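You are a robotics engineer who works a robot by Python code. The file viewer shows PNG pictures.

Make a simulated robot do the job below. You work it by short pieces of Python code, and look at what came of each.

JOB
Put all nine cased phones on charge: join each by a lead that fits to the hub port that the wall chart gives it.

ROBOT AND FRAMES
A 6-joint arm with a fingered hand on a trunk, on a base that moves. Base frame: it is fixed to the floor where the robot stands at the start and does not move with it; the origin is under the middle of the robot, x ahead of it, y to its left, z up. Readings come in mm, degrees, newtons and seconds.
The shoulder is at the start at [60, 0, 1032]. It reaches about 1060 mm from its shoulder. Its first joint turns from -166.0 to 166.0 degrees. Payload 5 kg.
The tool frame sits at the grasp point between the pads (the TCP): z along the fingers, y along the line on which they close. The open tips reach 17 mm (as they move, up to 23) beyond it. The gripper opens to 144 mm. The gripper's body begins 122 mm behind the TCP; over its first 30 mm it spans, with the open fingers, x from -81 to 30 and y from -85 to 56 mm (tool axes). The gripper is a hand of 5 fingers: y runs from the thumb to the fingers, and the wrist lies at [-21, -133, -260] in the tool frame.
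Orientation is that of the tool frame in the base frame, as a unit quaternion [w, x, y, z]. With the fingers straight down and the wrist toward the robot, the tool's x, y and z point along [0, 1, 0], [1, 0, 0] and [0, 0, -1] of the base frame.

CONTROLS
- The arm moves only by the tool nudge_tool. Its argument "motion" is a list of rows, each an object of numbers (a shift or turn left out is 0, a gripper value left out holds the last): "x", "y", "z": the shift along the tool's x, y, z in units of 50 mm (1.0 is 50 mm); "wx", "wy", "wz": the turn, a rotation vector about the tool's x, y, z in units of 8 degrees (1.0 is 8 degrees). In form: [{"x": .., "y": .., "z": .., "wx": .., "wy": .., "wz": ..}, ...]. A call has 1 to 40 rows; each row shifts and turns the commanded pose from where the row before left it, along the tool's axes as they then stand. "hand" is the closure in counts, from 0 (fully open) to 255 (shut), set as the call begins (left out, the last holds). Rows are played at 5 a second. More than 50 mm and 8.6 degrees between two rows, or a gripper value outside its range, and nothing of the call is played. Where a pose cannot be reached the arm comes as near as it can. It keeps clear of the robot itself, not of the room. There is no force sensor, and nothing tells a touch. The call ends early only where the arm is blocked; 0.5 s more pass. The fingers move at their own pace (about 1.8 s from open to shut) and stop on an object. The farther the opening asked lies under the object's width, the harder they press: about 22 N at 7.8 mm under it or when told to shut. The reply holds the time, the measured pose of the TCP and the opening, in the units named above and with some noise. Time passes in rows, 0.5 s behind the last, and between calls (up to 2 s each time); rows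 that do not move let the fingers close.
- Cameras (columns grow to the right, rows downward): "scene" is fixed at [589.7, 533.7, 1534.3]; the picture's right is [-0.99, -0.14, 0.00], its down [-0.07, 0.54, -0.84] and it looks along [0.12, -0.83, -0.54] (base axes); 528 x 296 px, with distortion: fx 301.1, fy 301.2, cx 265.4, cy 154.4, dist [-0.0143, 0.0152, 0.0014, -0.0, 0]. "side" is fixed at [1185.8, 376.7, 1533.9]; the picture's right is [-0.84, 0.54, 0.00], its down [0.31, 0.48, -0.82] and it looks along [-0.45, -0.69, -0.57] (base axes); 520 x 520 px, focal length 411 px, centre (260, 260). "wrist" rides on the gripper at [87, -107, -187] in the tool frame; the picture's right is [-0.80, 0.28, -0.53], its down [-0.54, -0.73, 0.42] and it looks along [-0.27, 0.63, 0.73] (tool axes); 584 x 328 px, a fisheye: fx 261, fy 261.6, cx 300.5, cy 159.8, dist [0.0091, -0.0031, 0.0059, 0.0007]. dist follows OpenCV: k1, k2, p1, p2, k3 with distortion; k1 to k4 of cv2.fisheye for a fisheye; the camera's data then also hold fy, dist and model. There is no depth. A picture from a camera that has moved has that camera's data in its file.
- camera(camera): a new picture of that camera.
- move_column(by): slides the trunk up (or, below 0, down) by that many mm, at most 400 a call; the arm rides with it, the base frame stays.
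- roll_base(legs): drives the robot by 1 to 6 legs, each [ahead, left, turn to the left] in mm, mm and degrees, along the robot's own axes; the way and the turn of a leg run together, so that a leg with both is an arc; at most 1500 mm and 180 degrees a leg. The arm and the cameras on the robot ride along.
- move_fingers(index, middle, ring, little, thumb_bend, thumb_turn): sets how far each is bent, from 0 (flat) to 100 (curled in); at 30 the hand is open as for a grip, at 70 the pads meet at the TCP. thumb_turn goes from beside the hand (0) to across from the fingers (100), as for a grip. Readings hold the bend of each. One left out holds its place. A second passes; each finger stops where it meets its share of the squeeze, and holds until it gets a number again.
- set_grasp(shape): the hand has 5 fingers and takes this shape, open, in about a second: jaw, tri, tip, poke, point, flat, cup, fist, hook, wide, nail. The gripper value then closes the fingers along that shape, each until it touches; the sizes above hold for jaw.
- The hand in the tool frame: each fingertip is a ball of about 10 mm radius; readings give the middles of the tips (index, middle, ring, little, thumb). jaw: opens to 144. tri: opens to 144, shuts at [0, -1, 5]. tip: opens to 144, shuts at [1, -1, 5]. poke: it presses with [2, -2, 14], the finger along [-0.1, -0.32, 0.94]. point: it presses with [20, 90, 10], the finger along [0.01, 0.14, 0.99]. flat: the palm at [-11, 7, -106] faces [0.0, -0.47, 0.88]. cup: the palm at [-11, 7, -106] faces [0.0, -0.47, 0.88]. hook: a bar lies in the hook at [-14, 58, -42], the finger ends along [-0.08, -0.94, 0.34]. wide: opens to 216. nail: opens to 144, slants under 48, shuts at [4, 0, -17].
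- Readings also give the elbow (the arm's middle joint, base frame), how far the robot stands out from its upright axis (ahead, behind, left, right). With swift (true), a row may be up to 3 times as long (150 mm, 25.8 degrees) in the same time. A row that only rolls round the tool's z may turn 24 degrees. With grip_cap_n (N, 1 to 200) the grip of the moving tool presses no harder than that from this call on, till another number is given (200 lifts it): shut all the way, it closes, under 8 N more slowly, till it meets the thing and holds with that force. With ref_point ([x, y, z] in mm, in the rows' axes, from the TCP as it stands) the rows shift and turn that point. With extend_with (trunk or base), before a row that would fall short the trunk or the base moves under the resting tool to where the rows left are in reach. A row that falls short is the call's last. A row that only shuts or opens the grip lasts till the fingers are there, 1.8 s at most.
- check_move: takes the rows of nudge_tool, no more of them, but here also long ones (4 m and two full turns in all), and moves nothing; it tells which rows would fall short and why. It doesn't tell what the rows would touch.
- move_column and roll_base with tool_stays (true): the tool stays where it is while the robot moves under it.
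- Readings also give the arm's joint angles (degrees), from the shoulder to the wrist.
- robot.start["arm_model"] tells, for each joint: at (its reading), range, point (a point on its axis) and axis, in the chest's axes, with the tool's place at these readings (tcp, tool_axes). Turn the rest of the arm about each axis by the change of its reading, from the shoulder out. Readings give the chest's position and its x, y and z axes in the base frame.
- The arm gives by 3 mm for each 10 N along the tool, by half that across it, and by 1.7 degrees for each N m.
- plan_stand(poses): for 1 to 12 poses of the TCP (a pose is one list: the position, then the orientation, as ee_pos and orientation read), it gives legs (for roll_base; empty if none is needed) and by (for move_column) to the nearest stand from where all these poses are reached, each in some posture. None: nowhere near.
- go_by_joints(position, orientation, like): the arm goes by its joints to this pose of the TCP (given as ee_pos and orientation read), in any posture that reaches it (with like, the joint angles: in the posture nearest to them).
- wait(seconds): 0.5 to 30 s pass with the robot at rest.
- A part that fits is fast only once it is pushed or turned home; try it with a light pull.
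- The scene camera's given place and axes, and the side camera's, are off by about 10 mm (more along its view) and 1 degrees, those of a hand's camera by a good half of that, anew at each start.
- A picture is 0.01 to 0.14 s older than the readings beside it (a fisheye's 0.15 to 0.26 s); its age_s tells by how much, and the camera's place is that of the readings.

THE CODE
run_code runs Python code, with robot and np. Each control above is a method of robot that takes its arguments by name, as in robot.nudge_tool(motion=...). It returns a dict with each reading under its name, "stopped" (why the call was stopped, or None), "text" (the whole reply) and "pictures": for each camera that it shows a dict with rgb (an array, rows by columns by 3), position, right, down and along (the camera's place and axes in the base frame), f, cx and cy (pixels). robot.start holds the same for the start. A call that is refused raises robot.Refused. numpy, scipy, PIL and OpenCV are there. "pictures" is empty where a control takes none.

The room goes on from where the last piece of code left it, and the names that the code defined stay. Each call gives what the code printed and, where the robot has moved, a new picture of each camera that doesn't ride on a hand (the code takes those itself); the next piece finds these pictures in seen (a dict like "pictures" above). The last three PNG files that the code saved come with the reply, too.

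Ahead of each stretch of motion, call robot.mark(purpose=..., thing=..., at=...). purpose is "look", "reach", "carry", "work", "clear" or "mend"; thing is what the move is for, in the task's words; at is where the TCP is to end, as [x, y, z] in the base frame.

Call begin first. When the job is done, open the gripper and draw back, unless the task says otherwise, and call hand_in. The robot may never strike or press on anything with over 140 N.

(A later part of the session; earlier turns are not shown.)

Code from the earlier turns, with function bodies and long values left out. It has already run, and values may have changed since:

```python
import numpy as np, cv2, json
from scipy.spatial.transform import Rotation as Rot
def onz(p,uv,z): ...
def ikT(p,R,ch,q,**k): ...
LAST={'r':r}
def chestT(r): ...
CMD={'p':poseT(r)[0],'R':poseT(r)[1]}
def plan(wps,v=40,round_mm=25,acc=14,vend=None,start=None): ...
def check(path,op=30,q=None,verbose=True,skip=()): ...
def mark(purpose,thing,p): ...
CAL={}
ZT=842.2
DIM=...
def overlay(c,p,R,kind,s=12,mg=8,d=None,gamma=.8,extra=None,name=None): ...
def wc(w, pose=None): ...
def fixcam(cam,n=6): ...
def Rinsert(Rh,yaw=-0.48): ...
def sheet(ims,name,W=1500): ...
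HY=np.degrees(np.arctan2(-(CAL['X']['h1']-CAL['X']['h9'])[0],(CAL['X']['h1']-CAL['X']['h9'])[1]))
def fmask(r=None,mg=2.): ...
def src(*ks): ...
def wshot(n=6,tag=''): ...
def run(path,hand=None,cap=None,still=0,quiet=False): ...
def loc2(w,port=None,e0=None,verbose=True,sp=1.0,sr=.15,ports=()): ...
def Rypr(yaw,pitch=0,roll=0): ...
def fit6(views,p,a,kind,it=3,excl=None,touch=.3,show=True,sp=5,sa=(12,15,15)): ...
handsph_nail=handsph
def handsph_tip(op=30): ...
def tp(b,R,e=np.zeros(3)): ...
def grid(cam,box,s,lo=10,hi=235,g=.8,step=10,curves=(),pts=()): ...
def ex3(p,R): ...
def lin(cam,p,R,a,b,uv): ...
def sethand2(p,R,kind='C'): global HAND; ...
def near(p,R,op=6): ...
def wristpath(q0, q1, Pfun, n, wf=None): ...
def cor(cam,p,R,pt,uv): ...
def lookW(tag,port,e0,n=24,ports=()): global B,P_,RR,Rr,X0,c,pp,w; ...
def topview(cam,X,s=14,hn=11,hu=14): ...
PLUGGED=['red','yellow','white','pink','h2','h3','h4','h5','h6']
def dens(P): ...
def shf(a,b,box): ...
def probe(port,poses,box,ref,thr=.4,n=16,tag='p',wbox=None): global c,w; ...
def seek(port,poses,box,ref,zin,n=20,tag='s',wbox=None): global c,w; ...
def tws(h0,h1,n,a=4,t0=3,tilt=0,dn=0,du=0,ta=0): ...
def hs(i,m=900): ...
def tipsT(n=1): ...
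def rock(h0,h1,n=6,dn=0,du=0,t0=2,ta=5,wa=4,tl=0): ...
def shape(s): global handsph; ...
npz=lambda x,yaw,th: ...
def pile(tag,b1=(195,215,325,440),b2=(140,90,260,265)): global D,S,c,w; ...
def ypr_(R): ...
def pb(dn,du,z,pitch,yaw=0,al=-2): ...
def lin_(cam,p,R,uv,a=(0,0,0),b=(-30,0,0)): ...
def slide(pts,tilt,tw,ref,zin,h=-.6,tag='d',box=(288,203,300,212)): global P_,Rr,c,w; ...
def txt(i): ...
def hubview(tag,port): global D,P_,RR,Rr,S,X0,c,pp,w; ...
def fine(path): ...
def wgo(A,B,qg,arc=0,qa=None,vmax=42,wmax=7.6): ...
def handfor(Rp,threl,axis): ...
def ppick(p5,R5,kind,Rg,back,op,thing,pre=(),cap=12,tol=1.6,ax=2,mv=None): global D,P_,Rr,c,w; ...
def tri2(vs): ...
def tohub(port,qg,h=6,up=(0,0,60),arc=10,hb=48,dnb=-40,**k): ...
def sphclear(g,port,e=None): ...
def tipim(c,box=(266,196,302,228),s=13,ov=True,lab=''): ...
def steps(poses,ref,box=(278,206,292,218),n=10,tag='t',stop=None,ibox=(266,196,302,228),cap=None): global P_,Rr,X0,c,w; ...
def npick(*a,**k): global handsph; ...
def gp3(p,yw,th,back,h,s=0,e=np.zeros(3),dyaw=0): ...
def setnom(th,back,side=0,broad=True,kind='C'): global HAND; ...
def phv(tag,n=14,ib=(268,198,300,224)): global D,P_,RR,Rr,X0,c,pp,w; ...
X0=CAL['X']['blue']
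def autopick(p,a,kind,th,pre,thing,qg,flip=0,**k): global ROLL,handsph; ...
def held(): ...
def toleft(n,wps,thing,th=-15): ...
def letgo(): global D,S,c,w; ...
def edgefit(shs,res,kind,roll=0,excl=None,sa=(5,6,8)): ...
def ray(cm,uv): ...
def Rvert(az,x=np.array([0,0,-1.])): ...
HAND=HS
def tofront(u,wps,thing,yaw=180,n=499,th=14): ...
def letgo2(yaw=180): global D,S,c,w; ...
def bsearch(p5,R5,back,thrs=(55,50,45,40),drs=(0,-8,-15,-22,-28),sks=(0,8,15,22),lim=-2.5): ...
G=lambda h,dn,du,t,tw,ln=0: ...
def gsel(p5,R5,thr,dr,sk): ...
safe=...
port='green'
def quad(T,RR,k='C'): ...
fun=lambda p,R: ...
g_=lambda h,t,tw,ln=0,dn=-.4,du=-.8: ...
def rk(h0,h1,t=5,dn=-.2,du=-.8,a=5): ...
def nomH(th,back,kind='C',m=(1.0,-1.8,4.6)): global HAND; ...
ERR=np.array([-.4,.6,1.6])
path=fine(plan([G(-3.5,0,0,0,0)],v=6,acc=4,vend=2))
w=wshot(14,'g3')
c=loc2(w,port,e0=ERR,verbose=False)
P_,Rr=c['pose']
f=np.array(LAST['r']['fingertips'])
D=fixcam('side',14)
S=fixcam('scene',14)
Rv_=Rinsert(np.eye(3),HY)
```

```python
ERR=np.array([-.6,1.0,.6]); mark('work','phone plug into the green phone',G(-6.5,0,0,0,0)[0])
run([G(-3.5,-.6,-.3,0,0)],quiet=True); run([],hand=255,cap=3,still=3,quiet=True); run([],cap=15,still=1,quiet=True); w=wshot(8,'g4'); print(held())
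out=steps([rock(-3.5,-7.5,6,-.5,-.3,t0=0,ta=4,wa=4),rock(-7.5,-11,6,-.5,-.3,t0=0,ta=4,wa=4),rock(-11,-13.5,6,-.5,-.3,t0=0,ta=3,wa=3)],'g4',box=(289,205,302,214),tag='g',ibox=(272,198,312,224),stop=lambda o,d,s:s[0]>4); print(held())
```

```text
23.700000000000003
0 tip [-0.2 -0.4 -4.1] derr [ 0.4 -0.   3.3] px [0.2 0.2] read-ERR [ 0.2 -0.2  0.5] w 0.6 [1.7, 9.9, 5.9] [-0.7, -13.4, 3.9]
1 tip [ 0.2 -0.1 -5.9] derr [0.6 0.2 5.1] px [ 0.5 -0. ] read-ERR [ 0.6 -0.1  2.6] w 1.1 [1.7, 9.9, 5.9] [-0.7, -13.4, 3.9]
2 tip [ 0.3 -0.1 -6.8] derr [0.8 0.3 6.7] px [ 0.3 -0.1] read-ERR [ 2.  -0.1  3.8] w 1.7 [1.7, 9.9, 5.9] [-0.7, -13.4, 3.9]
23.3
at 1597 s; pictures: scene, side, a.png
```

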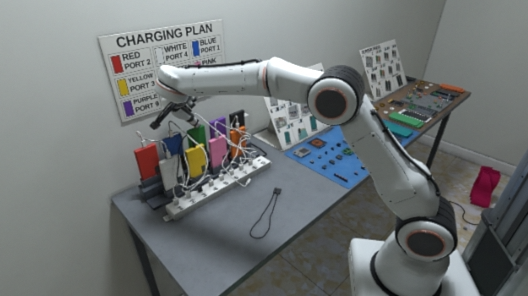

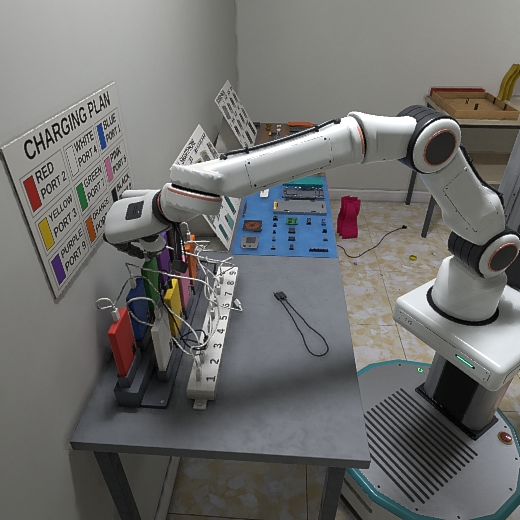

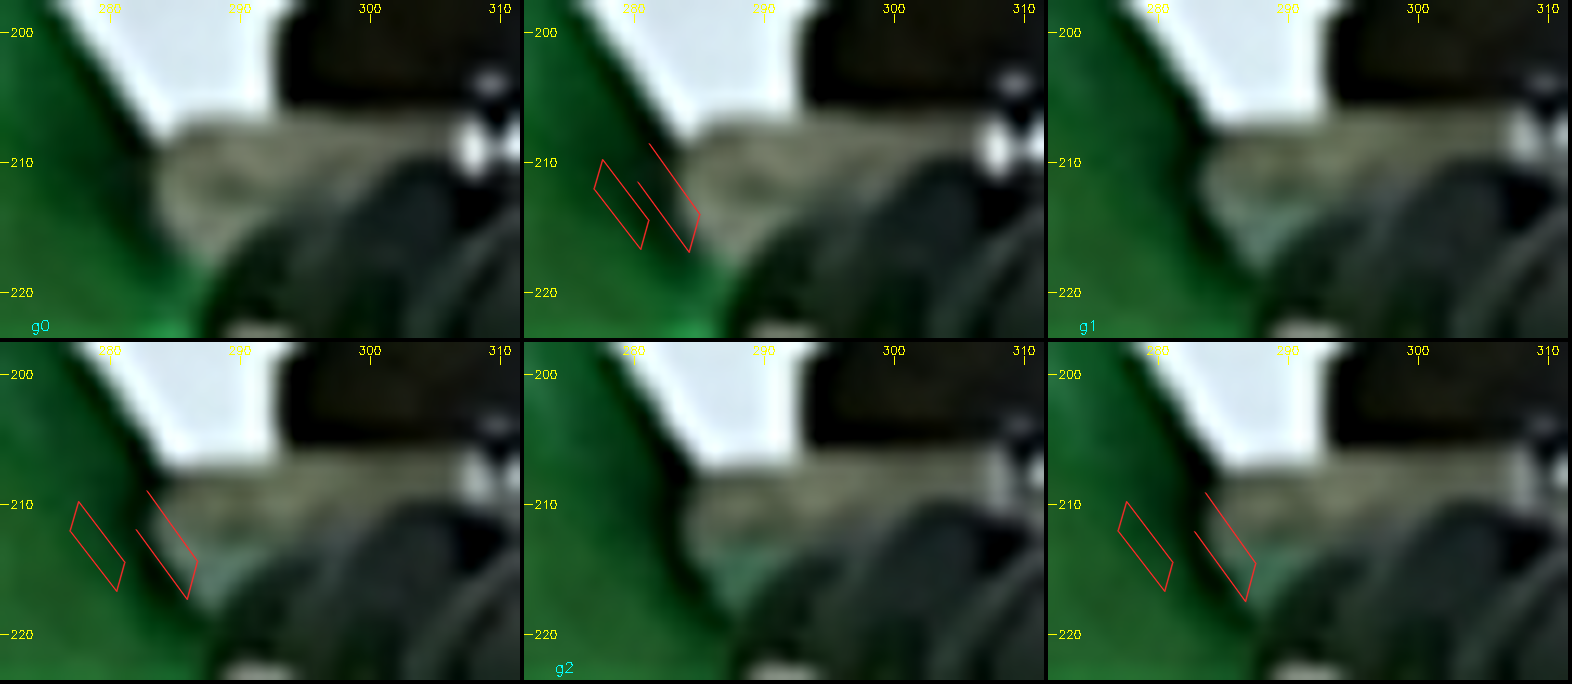

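```python
out=steps([[G(-9,-.5,-.3,0,0),G(-6,-.5,-.3,0,0),G(-3.8,-.5,-.3,0,0)]],'g4',box=(289,205,302,214),tag='h',ibox=(272,198,312,224),cap=12)
run([G(-6,-.5,-.3,0,0)],hand=218,still=2,quiet=True); p0,R0=CMD['p'].copy(),CMD['R'].copy()
path=plan([(p0-R0[:,2]*35,R0),(p0-R0[:,2]*75+[-15,0,25],R0),(p0-R0[:,2]*75+[-130,0,75],R0)],v=22,acc=8,round_mm=14); safe(path,18,m=-2); mark('clear','phone plug in the green phone',path[-1][0]); run(path,quiet=True,still=1); PLUGGED.append('green')
w=wshot(14,'gdone'); c=wc(w); D=fixcam('side',24); S=fixcam('scene',24); Rv_=Rinsert(np.eye(3),HY)
sheet([overlay(x,CAL['X']['green'],Rv_,'C',s=12,mg=4,gamma=.8) for x in (c,D,S)]+[grid(D,(130,210,270,330),7,step=10),grid(S,(180,100,290,200),8,step=10),grid(c,(100,130,400,328),4,step=20)],'b.png',1960)
```

```text
0 tip [-0.3 -1.4 -4.2] derr [ 0.3 -1.  -0.4] px [-0.3 -0.7] read-ERR [ 0.7 -1.5 -2. ] w 1.3 [1.7, 9.9, 5.9] [1.9, -14.2, 3.7]
rows 12 ikerr 0.0 qend [  6.  15.  75. -74.  83.   7.] qmin [  6.  15.  56. -74.  67.   4.] qmax [ 15.  35.  75. -70.  83.  14.] dq [1. 4. 4. 1. 3. 3.]
  clear {'wall': (23.7, 54, 0), 'front': (51.7, 11, 0), 'back': (10.7, 11, 0)}
at 1604 s; pictures: scene, side, a.png, b.png
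```

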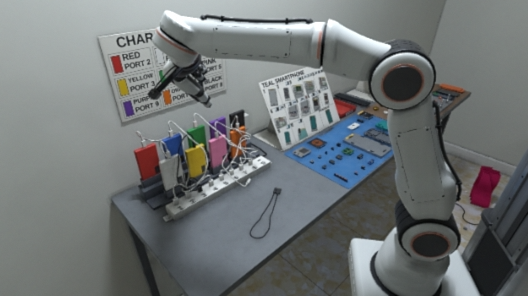

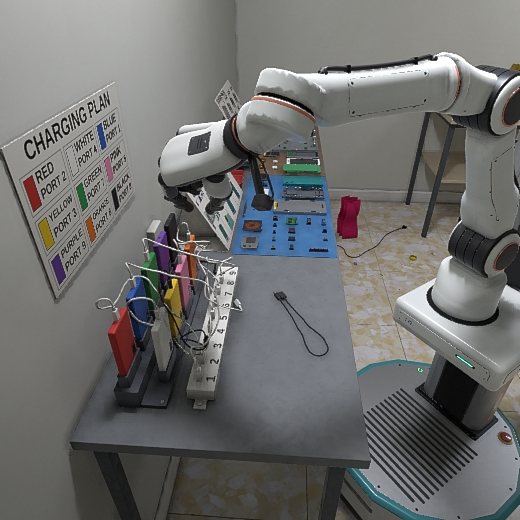

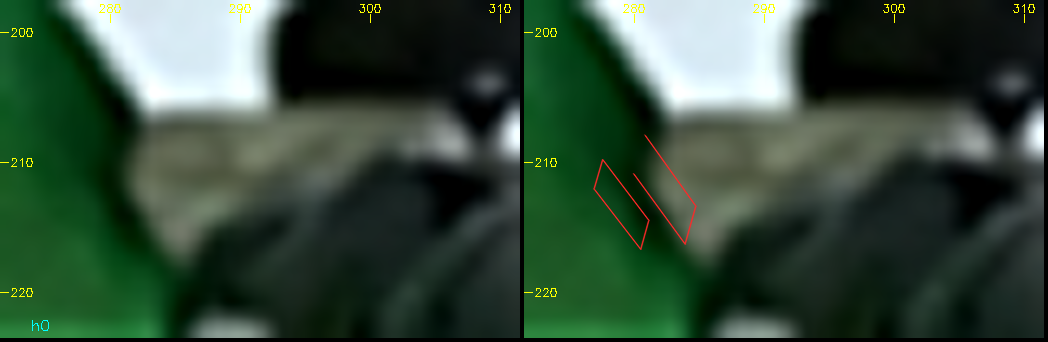

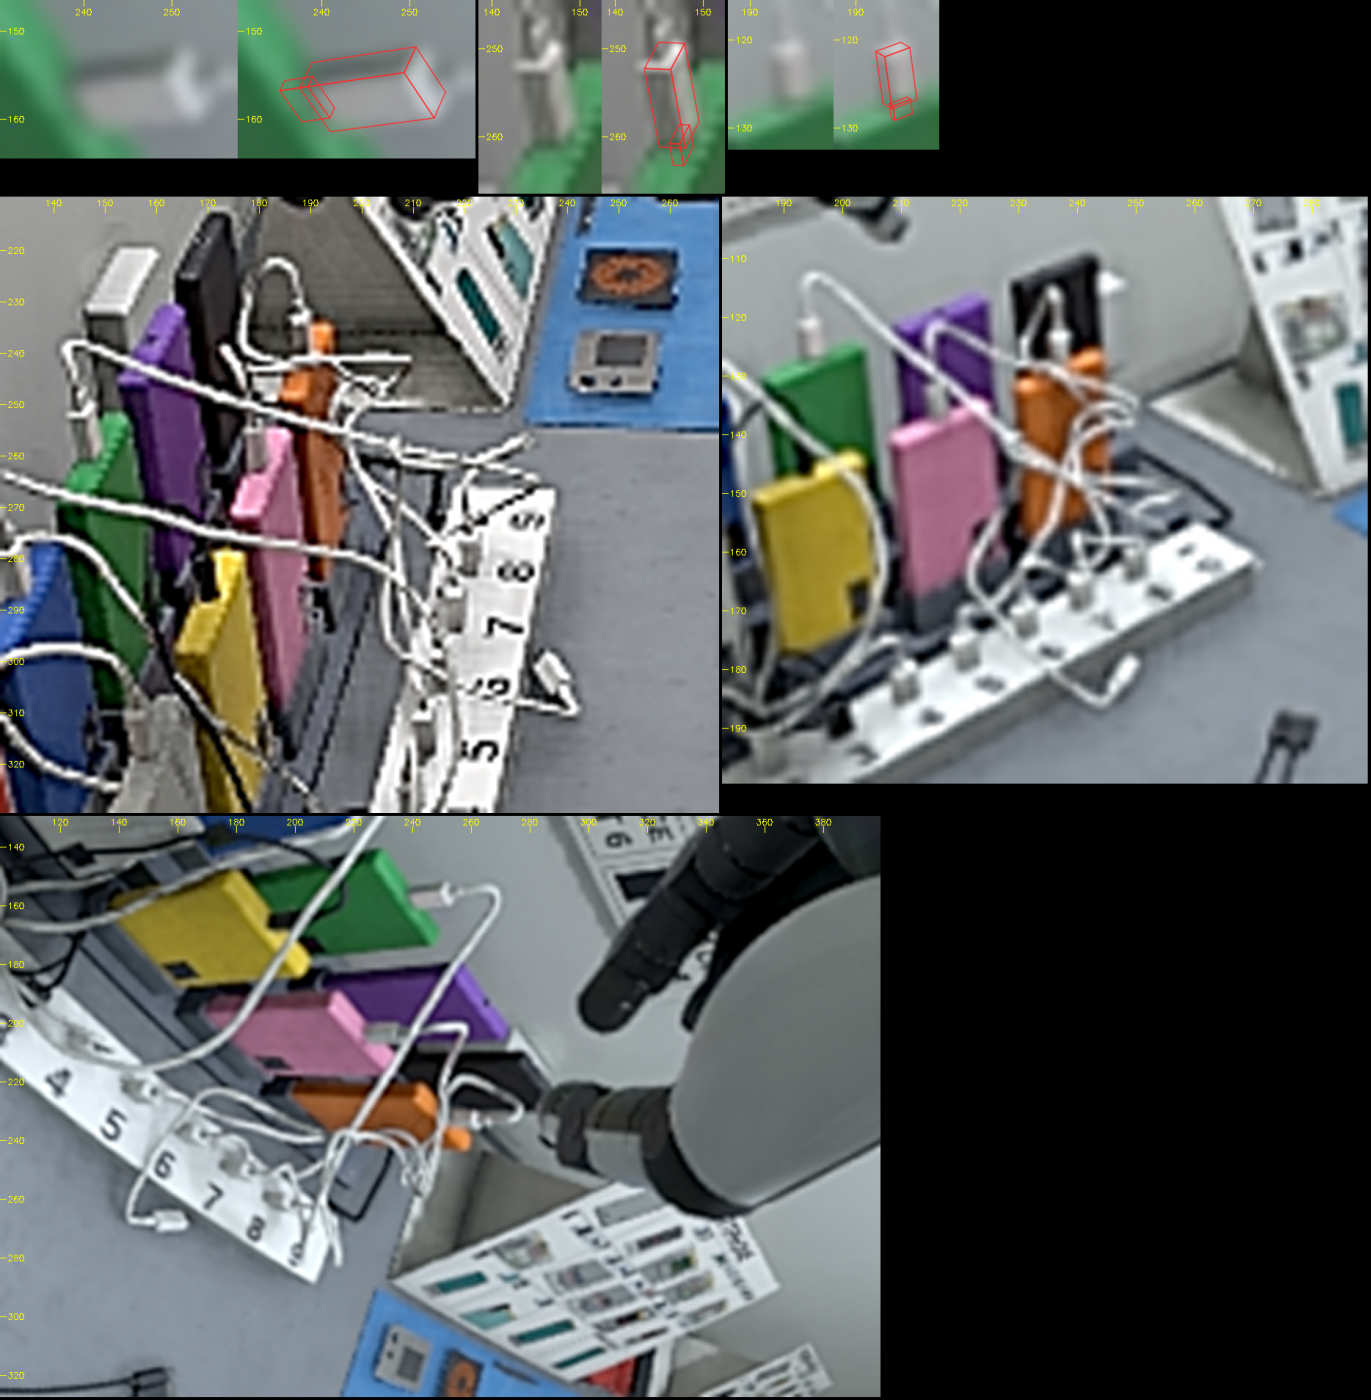

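```python
sheet([grid(c,(138,252,174,280),22,step=5,g=.9),grid(D,(222,290,252,316),22,step=5,g=.9),grid(S,(234,170,258,192),24,step=5,g=.9)],'a.png',2000)
c=loc2(w,'h6',e0=np.array([0,0,0.]),verbose=False); print(c['err'])
sh_=tri2([(c,(162.5,268.5)),(D,(235.5,299.3)),(S,(249.3,178.6))]); re_=tri2([(c,(152,266)),(D,(239.5,305.5)),(S,(246.3,183))]); be=tri2([(c,(143.5,267)),(D,(241.5,309.5)),(S,(244,186))]); print(np.linalg.norm(sh_-re_))
```

```text
[-0.39  0.31  0.27]
tri [821.1 201.4 850.2] [-0.1 -0.4  0.3 -0.2  0.2  0.1]
tri [811.5 225.9 849.9] [-0.4  0.7 -1.   0.  -0.  -0.2]
tri [802.  243.9 852.5] [-0.1 -0.   0.   0.2  0.2 -0.4]
26.248350417775832
at 1604 s; pictures: a.png
```

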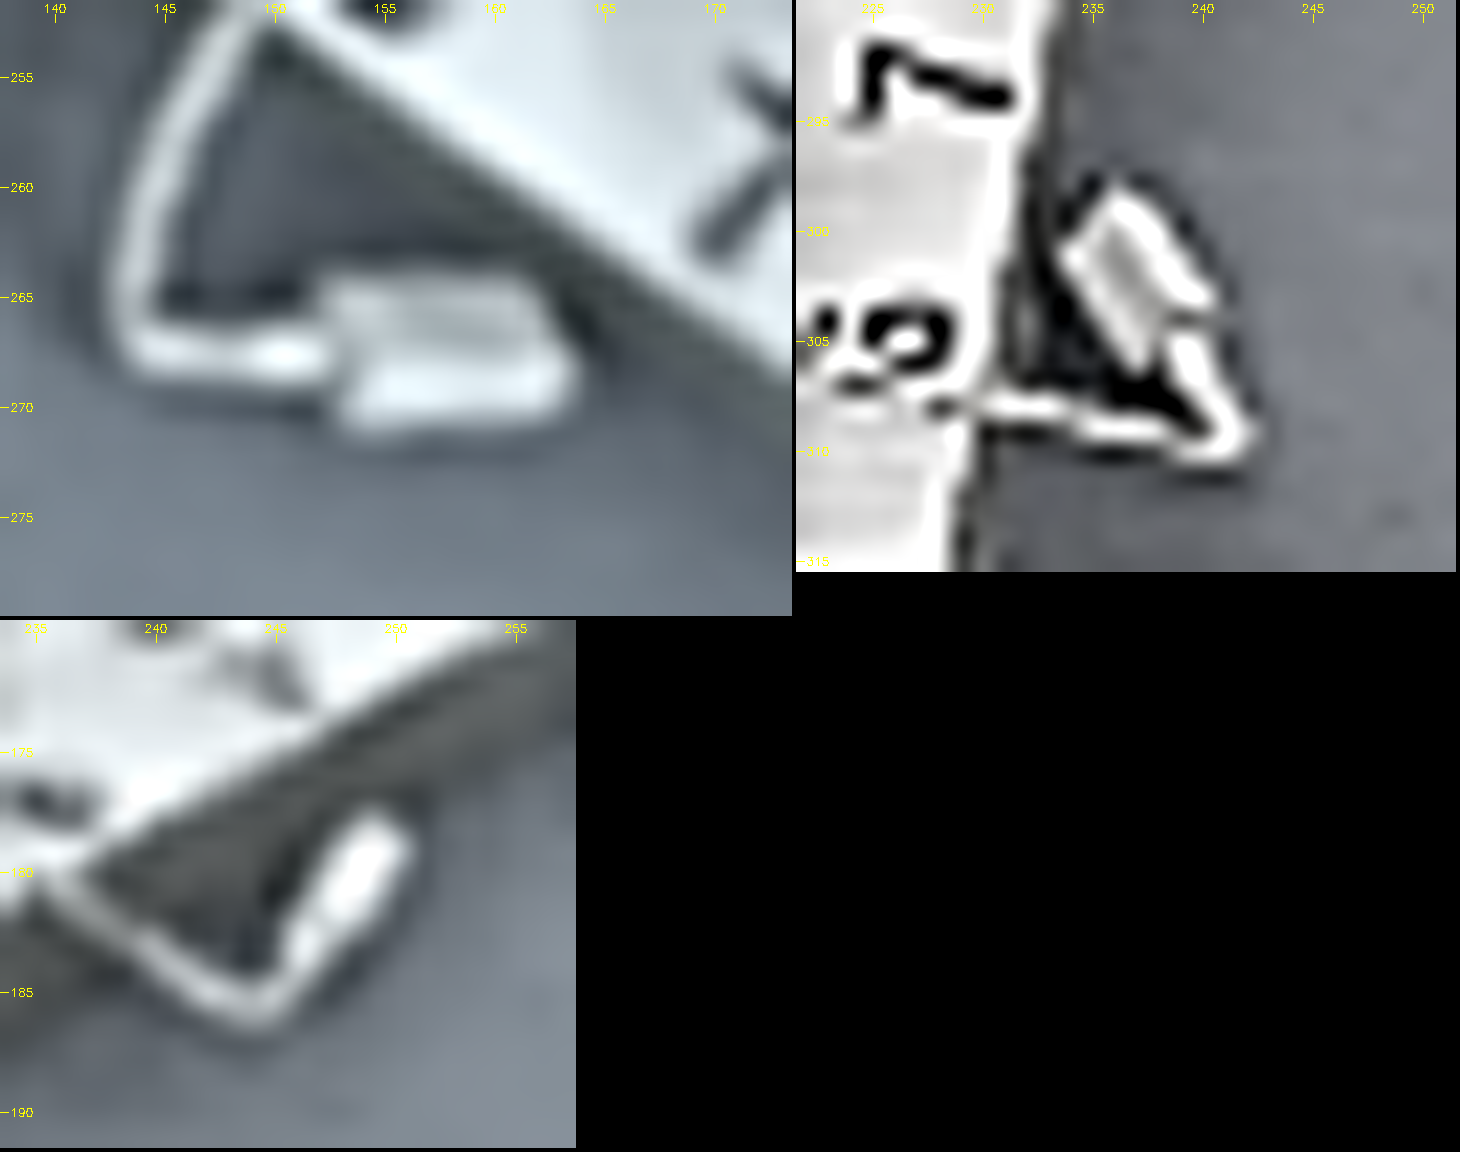

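```python
print(LAST['r']['fingertips']); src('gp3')
for ro in (50,-50):
    p,a=fit6([c,D,S],sh_+[-1,1,-1],[-68,0,ro],'C',touch=1e3,show=False,sp=2,sa=(6,6,15))
    if ro==50: F1=(p,a)
    else: F2=(p,a)
sheet([overlay(x,F[0],Rypr(*F[1]),'C',s=14,mg=5) for F in (F1,F2) for x in (c,D)]+[grid(c,(135,205,255,290),9,step=20),grid(D,(190,235,245,320),9,step=10)],'a.png',1960)
handsph=handsph_nail; q0=np.array([-5,38,89,-71,53,86.])
for bk in (16,22):
  for dy in (180,200,160):
    for ROLL in (-10,-20,-30):
        e_,wo,qs=check([gp3(p,a[0],0,bk,7.6,dyaw=dy)],18,q=q0,verbose=False); print(bk,dy,ROLL,round(e_),wo['hub'][:2],wo['table'][:2],qs[0].round(0))
ROLL=0
```

```text
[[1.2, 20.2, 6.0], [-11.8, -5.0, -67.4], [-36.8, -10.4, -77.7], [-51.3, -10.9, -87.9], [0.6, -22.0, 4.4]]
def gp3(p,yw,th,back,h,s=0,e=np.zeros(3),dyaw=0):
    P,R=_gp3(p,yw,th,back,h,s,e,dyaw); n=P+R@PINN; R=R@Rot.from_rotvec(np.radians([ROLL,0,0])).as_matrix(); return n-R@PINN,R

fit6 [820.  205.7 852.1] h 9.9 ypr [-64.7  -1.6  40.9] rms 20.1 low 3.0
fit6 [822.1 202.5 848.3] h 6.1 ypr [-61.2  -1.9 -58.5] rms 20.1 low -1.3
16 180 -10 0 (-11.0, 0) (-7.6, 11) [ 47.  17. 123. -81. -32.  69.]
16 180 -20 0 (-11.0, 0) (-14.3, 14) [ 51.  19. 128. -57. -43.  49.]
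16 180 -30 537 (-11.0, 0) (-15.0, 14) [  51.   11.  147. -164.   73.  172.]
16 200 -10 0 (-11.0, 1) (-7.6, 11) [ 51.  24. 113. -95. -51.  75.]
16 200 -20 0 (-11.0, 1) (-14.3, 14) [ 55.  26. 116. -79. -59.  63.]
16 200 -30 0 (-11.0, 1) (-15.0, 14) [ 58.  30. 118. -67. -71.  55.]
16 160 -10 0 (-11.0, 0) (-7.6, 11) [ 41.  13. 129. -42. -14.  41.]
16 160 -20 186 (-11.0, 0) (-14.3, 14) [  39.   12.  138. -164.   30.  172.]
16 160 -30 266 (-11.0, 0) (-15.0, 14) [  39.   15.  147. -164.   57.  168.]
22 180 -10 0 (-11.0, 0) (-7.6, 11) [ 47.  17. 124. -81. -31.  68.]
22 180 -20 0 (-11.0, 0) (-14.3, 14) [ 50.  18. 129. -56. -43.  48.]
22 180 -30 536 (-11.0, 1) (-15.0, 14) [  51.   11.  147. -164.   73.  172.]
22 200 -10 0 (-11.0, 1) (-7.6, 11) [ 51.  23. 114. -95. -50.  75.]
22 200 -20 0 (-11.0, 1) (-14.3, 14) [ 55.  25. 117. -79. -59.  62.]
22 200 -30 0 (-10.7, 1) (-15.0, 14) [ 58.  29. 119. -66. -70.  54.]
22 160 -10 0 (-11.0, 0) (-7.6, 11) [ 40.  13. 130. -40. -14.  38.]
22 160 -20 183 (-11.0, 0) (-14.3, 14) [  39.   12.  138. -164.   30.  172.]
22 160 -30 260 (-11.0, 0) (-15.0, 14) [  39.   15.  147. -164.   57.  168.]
at 1604 s; pictures: a.png
```

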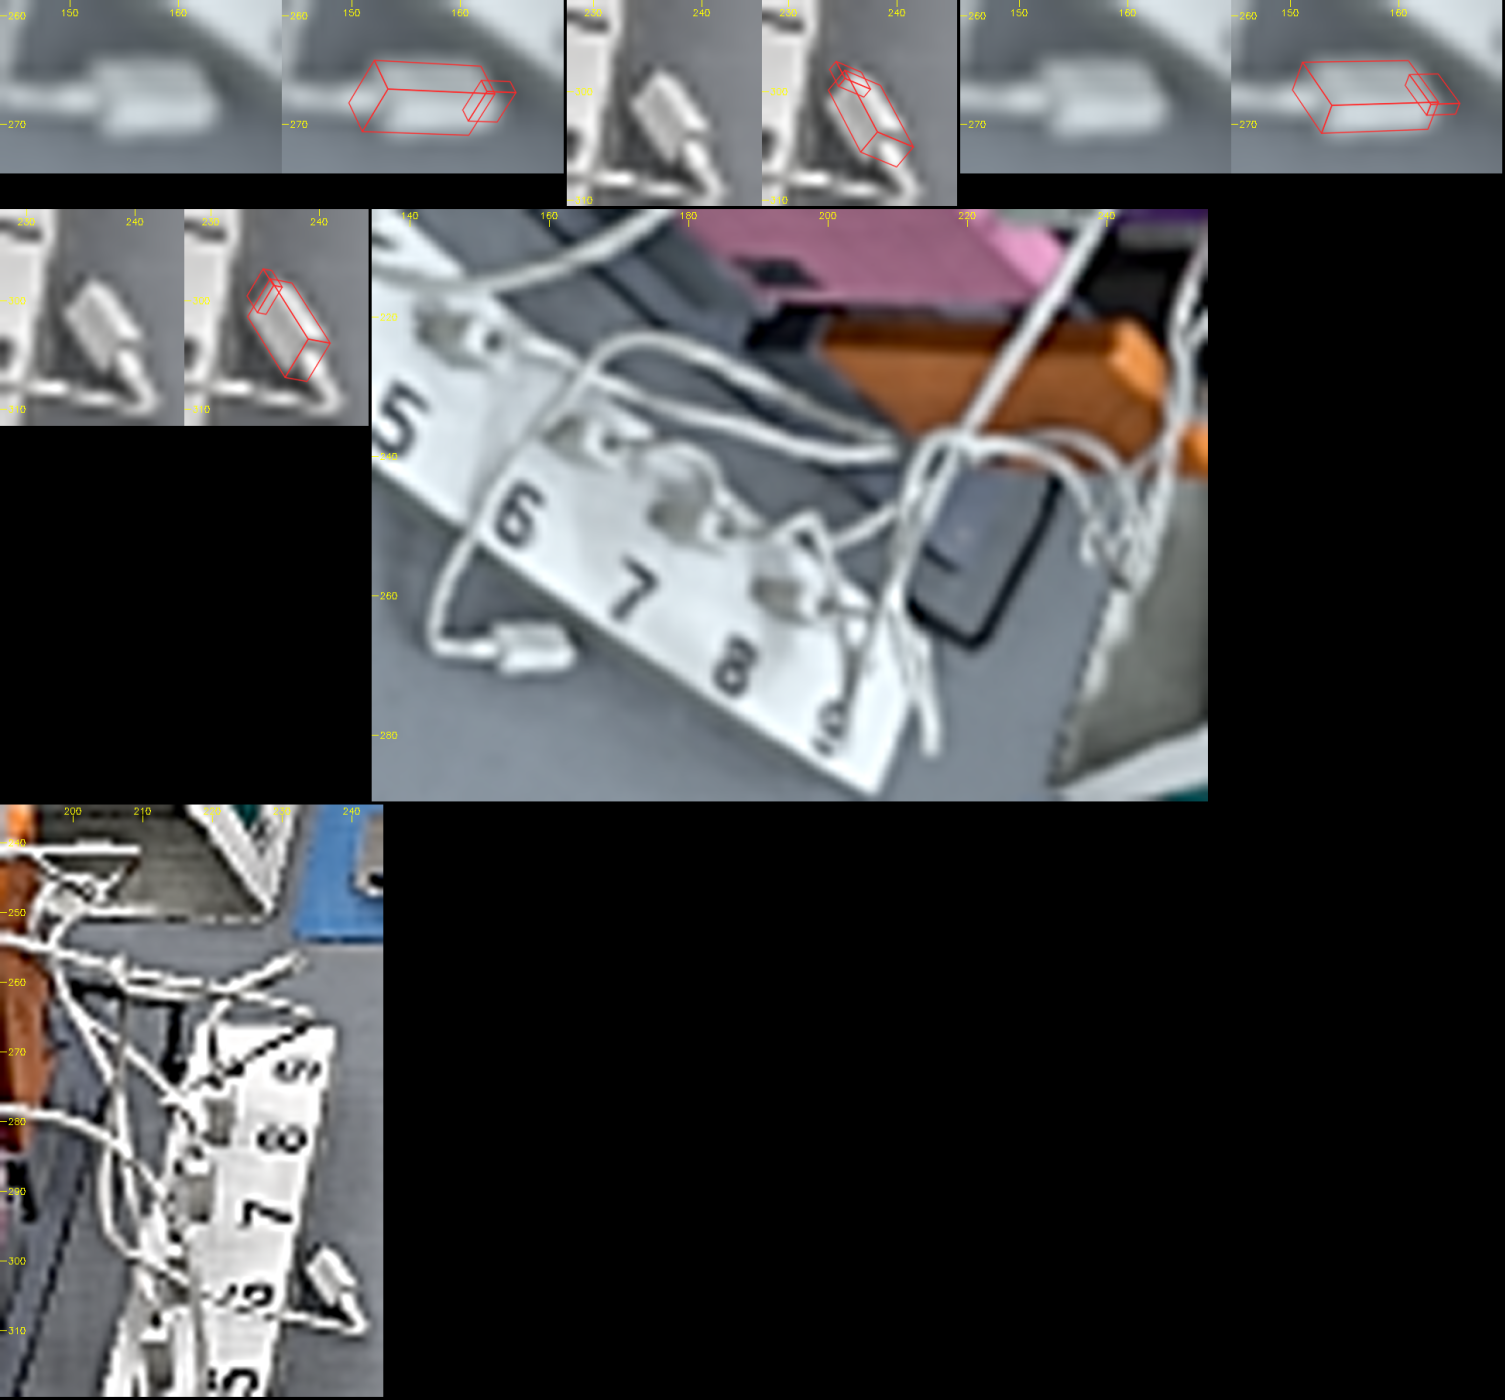

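```python
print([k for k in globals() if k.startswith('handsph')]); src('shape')
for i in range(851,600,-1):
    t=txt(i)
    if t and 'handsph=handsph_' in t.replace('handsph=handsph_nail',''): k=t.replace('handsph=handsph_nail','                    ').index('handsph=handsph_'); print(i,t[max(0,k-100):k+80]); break
for uv1,uv2 in (((149.5,251),(229,308)),((156,238),(218,305)),((168,224.5),(205,298))): tri2([(c,uv1),(D,uv2)])
handsph=handsph_tip if 'handsph_tip' in globals() else handsph
rng=np.random.default_rng(0); ch=chestT(LAST['r'])
for yw in (-68,-90,-50):
  for thr in (48,35):
    R5=Rypr(yw,0,-90); ax=np.array([np.cos(np.radians(yw-90)),np.sin(np.radians(yw-90)),0]); Rg=handfor(R5,thr,ax); g=tp([770,205,ZT+9.5],Rg); sol={}
    for k in range(8):
        q_,e_,_=ikT(*g,ch,np.array([40,20,110,rng.uniform(-150,150),rng.uniform(-120,120),rng.uniform(-150,150)]))
        if e_<.5: sol[tuple((q_/4).round(0)*4)]=q_
    for q_ in sol.values():
        wo=check([g],16,q=q_,verbose=False)[1]; print(yw,thr,q_.round(0),{k:v[:2] for k,v in wo.items() if v[0]<40})
```

```text
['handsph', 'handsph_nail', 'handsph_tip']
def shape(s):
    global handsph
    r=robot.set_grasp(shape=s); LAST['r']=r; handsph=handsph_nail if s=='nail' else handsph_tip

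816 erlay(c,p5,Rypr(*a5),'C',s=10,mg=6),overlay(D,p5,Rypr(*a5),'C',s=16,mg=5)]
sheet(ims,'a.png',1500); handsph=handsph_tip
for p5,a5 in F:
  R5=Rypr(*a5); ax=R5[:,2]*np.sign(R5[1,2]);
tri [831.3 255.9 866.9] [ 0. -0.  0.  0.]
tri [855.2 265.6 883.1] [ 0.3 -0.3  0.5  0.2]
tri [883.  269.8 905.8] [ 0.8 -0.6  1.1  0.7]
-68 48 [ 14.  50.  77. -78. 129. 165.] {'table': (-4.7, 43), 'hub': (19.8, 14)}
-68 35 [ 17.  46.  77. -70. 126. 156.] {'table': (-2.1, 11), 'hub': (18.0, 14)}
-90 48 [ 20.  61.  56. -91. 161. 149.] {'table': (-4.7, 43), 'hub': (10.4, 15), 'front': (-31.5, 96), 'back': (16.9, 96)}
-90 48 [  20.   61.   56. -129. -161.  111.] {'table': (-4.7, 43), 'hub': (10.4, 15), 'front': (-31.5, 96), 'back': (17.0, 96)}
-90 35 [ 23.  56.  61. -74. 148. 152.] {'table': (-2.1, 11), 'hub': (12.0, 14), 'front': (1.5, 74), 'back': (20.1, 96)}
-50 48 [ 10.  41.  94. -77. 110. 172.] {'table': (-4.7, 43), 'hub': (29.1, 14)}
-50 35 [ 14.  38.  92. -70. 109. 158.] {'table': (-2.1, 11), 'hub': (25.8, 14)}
at 1604 s; pictures: none, as the robot has not moved
```

```python
handsph=handsph_tip; qp=np.array([14,48,77,-75,128,160.]); res=[]
def hR(yw,thr,ro): 
    R5=Rypr(yw,0,-90); ax=np.array([np.cos(np.radians(yw-90)),np.sin(np.radians(yw-90)),0]); return handfor(R5,thr,Rot.from_rotvec(np.radians(ro)*R5[:,0]).apply(ax))
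for yw in (-68,-50,-35):
  for thr in (38,25):
    for ro in (-25,-12,0,12):
        Rg=hR(yw,thr,ro); e_,wo,qs=check([tp([803.5,238,854],Rg)],12,q=qp,verbose=False)
        print(yw,thr,ro,round(e_),Rg[2,1].round(2),qs[0][3:].round(0),{k:v[:2] for k,v in wo.items() if v[0]<15})
```

```text
-68 38 -25 607 0.45 [-164.  164.  -30.] {'table': (-6.3, 11), 'hub': (-15.0, 14), 'front': (-50.0, 96), 'back': (-17.8, 77), 'rack': (-43.0, 96), 'plate': (-4.0, 96)}
-68 38 -12 613 0.24 [-164.  164.  -22.] {'table': (-2.9, 11), 'hub': (-15.0, 14), 'front': (-50.0, 96), 'back': (-4.1, 96), 'rack': (13.4, 96)}
-68 38 0 0 0.03 [-78. 136. 150.] {'table': (0.3, 11), 'hub': (-8.3, 14)}
-68 38 12 0 -0.18 [-63. 114. 170.] {'table': (-1.6, 0), 'hub': (-3.4, 12)}
-68 25 -25 667 0.47 [-164.  164.  -53.] {'table': (-6.5, 11), 'hub': (-15.0, 14), 'front': (-43.3, 74), 'back': (-34.9, 98), 'rack': (-50.0, 96), 'plate': (-12.7, 96)}
-68 25 -12 691 0.26 [-164.  164.  -51.] {'table': (-3.2, 11), 'hub': (-13.2, 14), 'front': (-45.0, 94), 'back': (-31.5, 96), 'rack': (10.8, 96)}
-68 25 0 0 0.05 [-70. 136. 140.] {'table': (0.1, 11), 'hub': (-7.4, 12)}
-68 25 12 0 -0.16 [-55. 111. 159.] {'table': (-1.4, 0), 'hub': (-4.4, 12)}
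-50 38 -25 0 0.45 [-117.  163.  107.] {'table': (-6.3, 11), 'hub': (-11.5, 15), 'front': (-20.0, 76)}
-50 38 -12 0 0.24 [-89. 135. 138.] {'table': (-2.9, 11), 'hub': (-8.9, 14)}
-50 38 0 0 0.03 [-74. 116. 156.] {'table': (0.3, 11), 'hub': (-3.5, 14)}
-50 38 12 0 -0.18 [-64.  98. 170.] {'table': (-1.6, 0), 'hub': (0.3, 11)}
-50 25 -25 516 0.47 [-164.  164.  -24.] {'table': (-6.5, 11), 'hub': (-15.0, 14), 'front': (-45.8, 96), 'back': (-5.9, 77)}
-50 25 -12 0 0.26 [-86. 140. 123.] {'table': (-3.2, 11), 'hub': (-12.3, 14)}
-50 25 0 0 0.05 [-68. 118. 142.] {'table': (0.1, 11), 'hub': (-4.7, 14)}
-50 25 12 0 -0.16 [-56.  99. 154.] {'table': (-1.4, 0), 'hub': (-0.7, 12)}
-35 38 -25 0 0.45 [-100.  133.  132.] {'table': (-6.3, 11), 'hub': (-2.1, 14)}
-35 38 -12 0 0.24 [-85. 116. 148.] {'table': (-2.9, 11), 'hub': (-0.3, 14)}
-35 38 0 0 0.03 [-75. 100. 160.] {'table': (0.3, 11), 'hub': (2.7, 11)}
-35 38 12 0 -0.18 [-66.  85. 169.] {'table': (-1.6, 0), 'hub': (3.0, 11)}
-35 25 -25 0 0.47 [-100.  141.  113.] {'table': (-6.5, 11), 'hub': (-7.4, 14), 'front': (-15.7, 77)}
-35 25 -12 0 0.26 [-81. 121. 131.] {'table': (-3.2, 11), 'hub': (-5.2, 14)}
-35 25 0 0 0.05 [-68. 104. 142.] {'table': (0.1, 11), 'hub': (0.1, 14)}
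-35 25 12 0 -0.16 [-58.  87. 151.] {'table': (-1.4, 0), 'hub': (2.9, 11)}
at 1604 s; pictures: none, as the robot has not moved
```

```python
for yw,thr,ro in ((-55,33,14),(-50,30,18),(-55,28,20),(-60,28,22)):
    Rg=hR(yw,thr,ro); th_=np.array([815,239.5,858.]); Xp=th_+Rg[:,1]*15.5; g=tp(Xp,Rg); e_,wo,qs=check([g],11,q=qp,verbose=False)
    print(yw,thr,ro,Xp.round(1),round(e_),qs[0].round(0),{k:v[:2] for k,v in wo.items() if v[0]<15})
Rg=hR(-55,28,16); Xp=np.array([814.5,239.5,857.5])+Rg[:,1]*15.5; g=tp(Xp,Rg); B0=(g[0]+[-12,0,55],Rg); A=(CMD['p']+[-70,0,-5],CMD['R'])
path=fine(plan([A],v=25,acc=10,vend=20)+wgo(A,B0,qp,arc=40)); qs=safe(path,14,m=3,skip=()); print(check([g],11,q=qs[-1])[0])
mark('reach','lead at the phone plug for the black phone, to draw it off the hub',g[0]); run(path,hand=232,still=1,quiet=True)
w=wshot(12,'N0'); c=wc(w); D=fixcam('side',14); S=fixcam('scene',10); print((c['pose'][0]-CMD['p']).round(1),LAST['r']['gripper_width'],LAST['r']['fingertips'][0],LAST['r']['fingertips'][4])
p5,R5=F2[0],Rypr(*F2[1]); sheet([overlay(c,p5,R5,'C',s=8,mg=30),overlay(D,p5,R5,'C',s=12,mg=12)],'a.png',1960)
```

```text
-55 33 14 [801.8 232.  854.8] 0 [ 15.  36.  90. -59.  99. 167.] {'table': (-1.2, 0), 'hub': (1.7, 11)}
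-50 30 18 [802.7 231.  853.9] 0 [ 17.  30.  96. -55.  89. 166.] {'table': (-3.3, 0), 'hub': (1.7, 11)}
-55 28 20 [802.2 232.1 853.4] 0 [ 18.  31.  95. -51.  89. 167.] {'table': (-4.3, 0), 'hub': (1.8, 11)}
-60 28 22 [801.7 233.4 852.9] 0 [ 18.  31.  94. -49.  89. 171.] {'table': (-5.3, 0), 'hub': (1.8, 11)}
rows 36 ikerr 0.0 qend [ 17.  28.  91. -57. 102. 158.] qmin [  2.   4.  77. -77.  83.   7.] qmax [ 17.  28.  97. -57. 102. 158.] dq [1. 3. 4. 1. 1. 7.]
  clear {'table': (52.1, 0, 35), 'hub': (36.5, 11, 35)}
rows 1 ikerr 0.0 qend [ 17.  33.  91. -54.  95. 163.] qmin [ 17.  33.  91. -54.  95. 163.] qmax [ 17.  33.  91. -54.  95. 163.] dq 
  clear {'table': (-2.6, 0, 0), 'hub': (2.1, 12, 0)}
0.013189489475784511
[ 0.8 -2.5  1. ] 12.5 [1.0, 15.8, 6.0] [-0.1, -18.7, 4.2]
at 1611 s; pictures: scene, side, a.png
```

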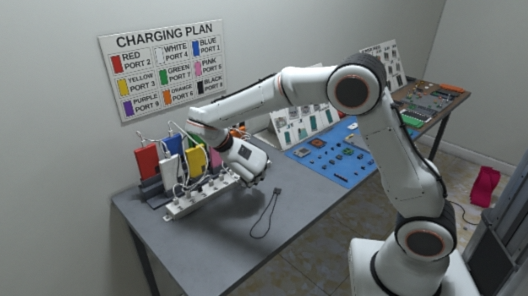

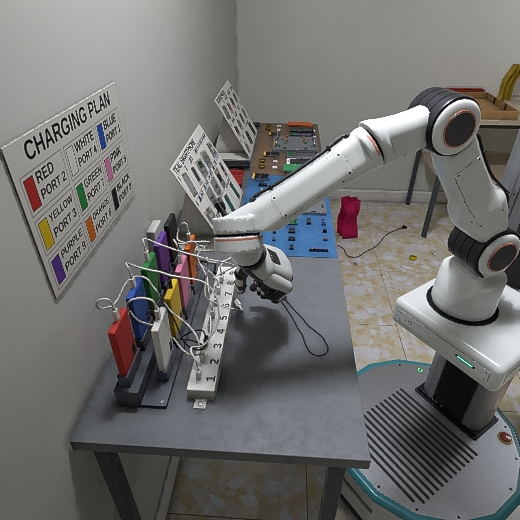

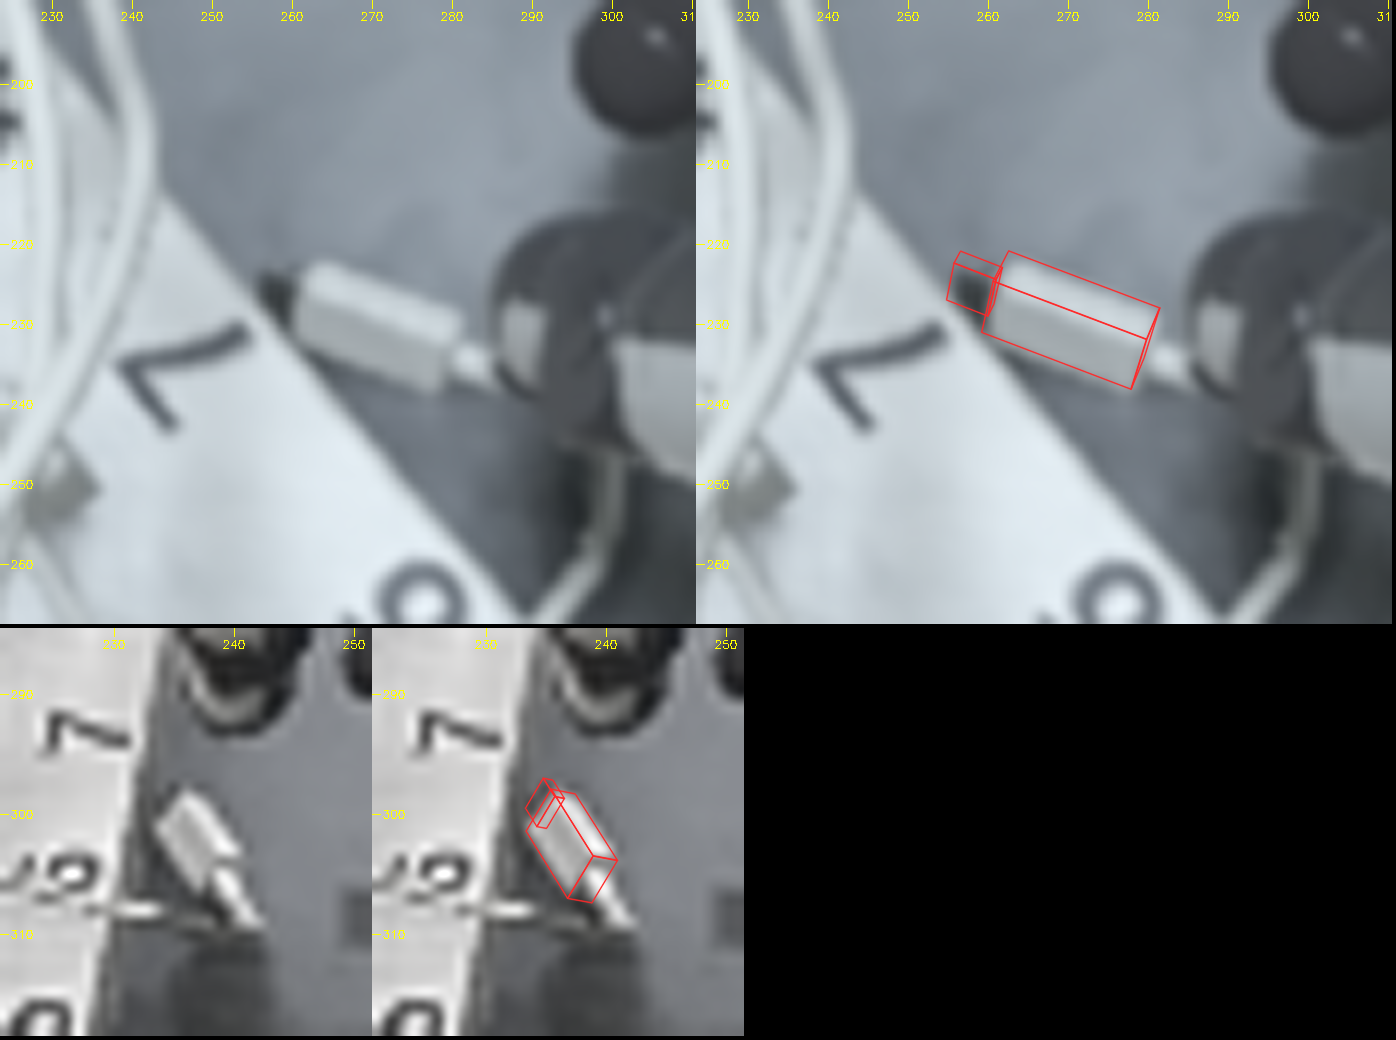

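```python
e=np.array([.8,-2.5,.5]); TB=np.array([-.1,-17.5,4.2])
def thp(X,yw,thr,ro): R=hR(yw,thr,ro); return np.array(X,float)-R@TB-e,R
p1=fine(plan([thp([812,238,885],-55,28,14),thp([815,238.5,857.5],-55,28,12)],v=14,acc=7,vend=2,round_mm=8)); check(p1,11)
run(p1,hand=237,quiet=True,still=0); w1=wshot(4,'N1')
p2=fine(plan([thp([807,238,853.5],-56,30,4),thp([790,237,853.3],-60,34,1),thp([768,236,853.3],-64,38,0)],v=9,acc=5,vend=2,round_mm=6)); check(p2,11); mark('work','phone plug for the black phone, drawn off the hub',p2[-1][0]); run(p2,quiet=True,still=1)
w=wshot(10,'N2'); c=wc(w); D=fixcam('side',14); S=fixcam('scene',10); print((c['pose'][0]-CMD['p']).round(1))
sheet([grid(wc(w1),(240,180,340,260),6,g=.7),grid(c,(240,180,340,260),9,g=.7),grid(D,(220,275,290,325),10,g=.8),grid(S,(225,160,285,210),10,g=.8)],'a.png',1960)
```

```text
rows 6 ikerr 0.0 qend [ 17.  36.  87. -57. 101. 159.] qmin [ 17.  29.  87. -57. 101. 158.] qmax [ 17.  36.  91. -57. 102. 159.] dq [0. 2. 1. 0. 0. 0.]
  clear {'table': (-1.4, 0, 5), 'hub': (1.8, 12, 5)}
rows 15 ikerr 0.0 qend [ 13.  44.  82. -70. 123. 161.] qmin [ 13.  37.  81. -70. 103. 154.] qmax [ 17.  44.  87. -58. 123. 161.] dq [0. 1. 1. 1. 2. 1.]
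  clear {'table': (-1.3, 0, 0), 'hub': (2.4, 12, 0)}
[ 0.2 -2.4  3.3]
at 1616 s; pictures: scene, side, a.png
```

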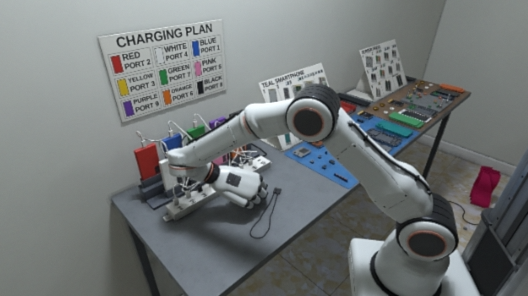

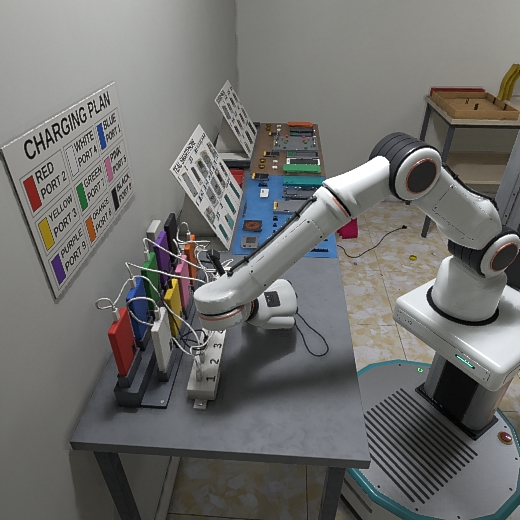

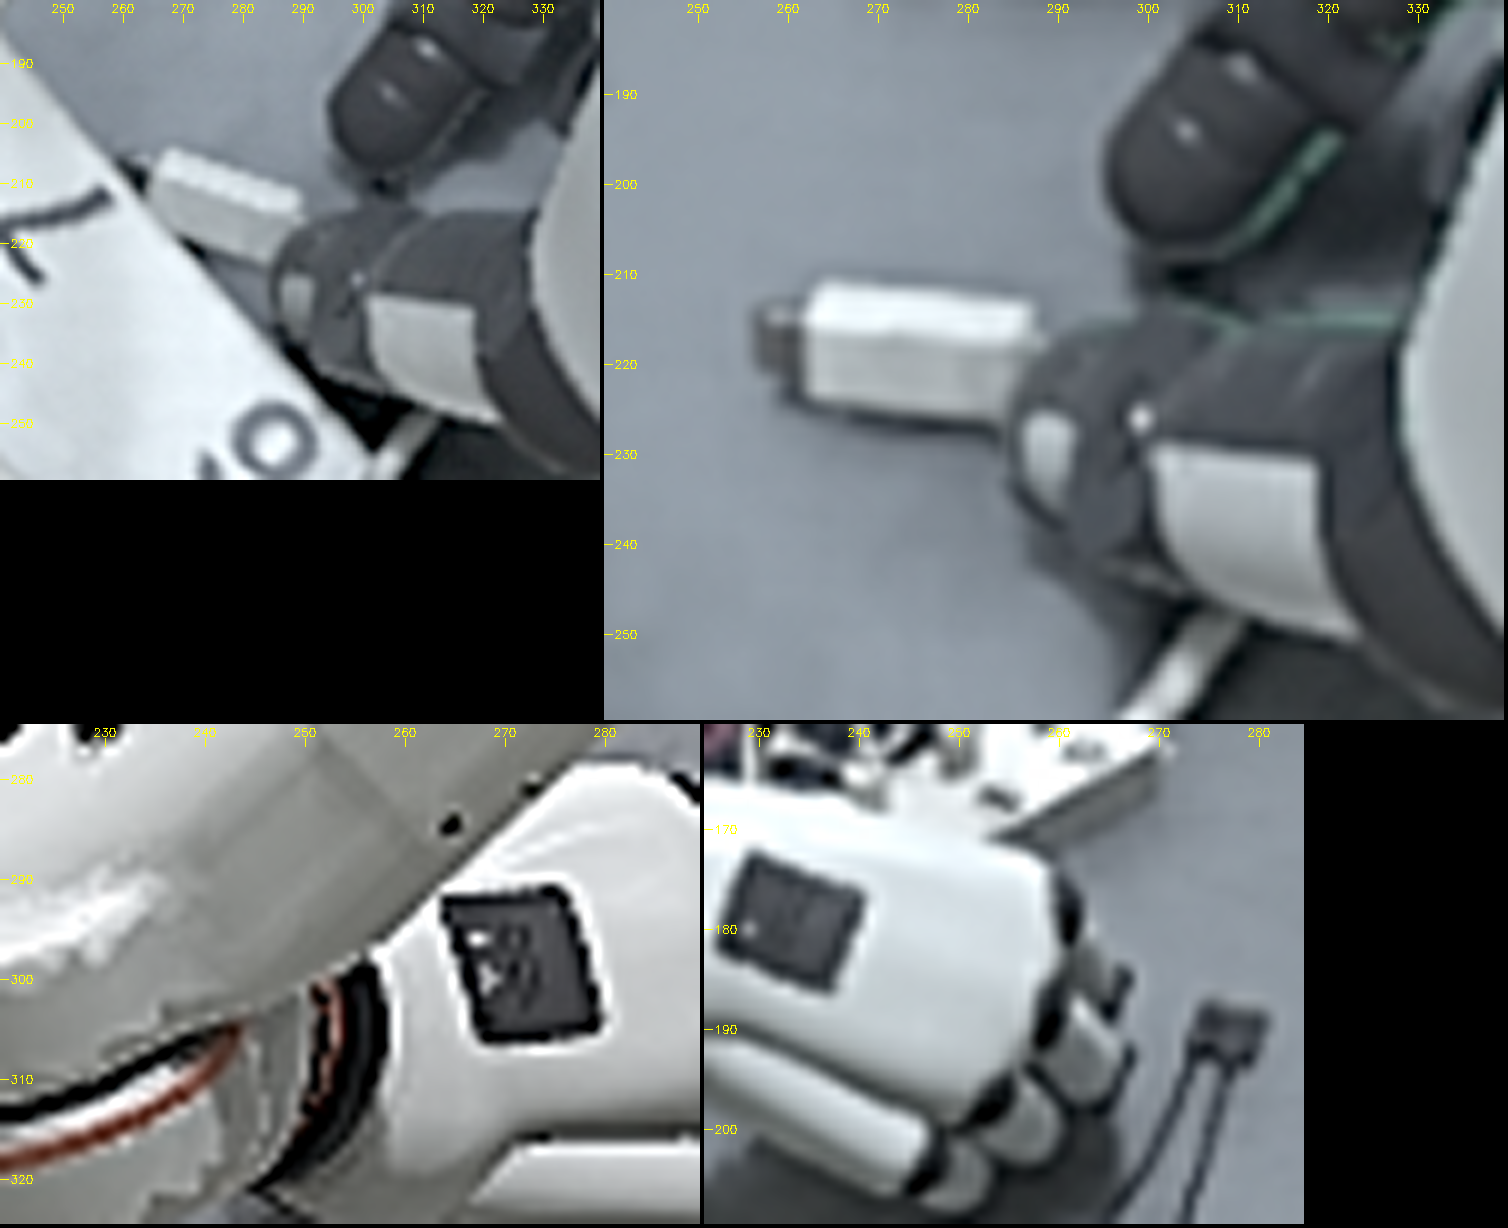

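```python
w=wshot(14,'N3'); c=wc(w); print((c['pose'][0]-CMD['p']).round(1)); P_,Rr=c['pose']; f=np.array(LAST['r']['fingertips']); print((f[[0,4]]@Rr.T+P_).round(1).tolist())
a_=np.ravel(onz(c,(262.3,218),ZT+6.3)); b_=np.ravel(onz(c,(286,220),ZT+6.3)); yw=np.degrees(np.arctan2(*(a_-b_)[[1,0]])); print(a_,b_,yw,np.linalg.norm(a_-b_))
p5,a5=fit6([c],a_,[yw,0,-72],'C',excl=fmask(),touch=.1,show=False,sp=3,sa=(5,4,12)); R5=Rypr(*a5); sheet([overlay(c,p5,R5,'C',s=16,mg=6),grid(c,(150,120,400,328),4,step=20)],'a.png',1960)
for thr in (38,44):
    Rg=hR(a5[0],thr,0); Xp=p5-R5[:,0]*13.5; Xp[2]=ZT+9.2; e_,wo,qs=check([tp(Xp,Rg)],12,verbose=False); print(thr,round(e_),qs[0].round(0),{k:v[:2] for k,v in wo.items() if v[0]<25})
```

```text
[ 0.2 -2.4  3.3]
[[738.3, 222.5, 856.4], [767.6, 235.4, 856.1]]
[775.56 200.1  848.5 ] [763.57 220.24 848.5 ] -59.24294512772756 23.433631656867743
fit6 [774.6 200.3 848.5] h 6.3 ypr [-59.8   0.1 -77.8] rms 6.9 low -0.0
38 0 [ 14.  43.  84. -71. 118. 160.] {'table': (-2.3, 11)}
44 0 [ 12.  45.  85. -74. 119. 165.] {'table': (-2.2, 11)}
at 1616 s; pictures: a.png
```

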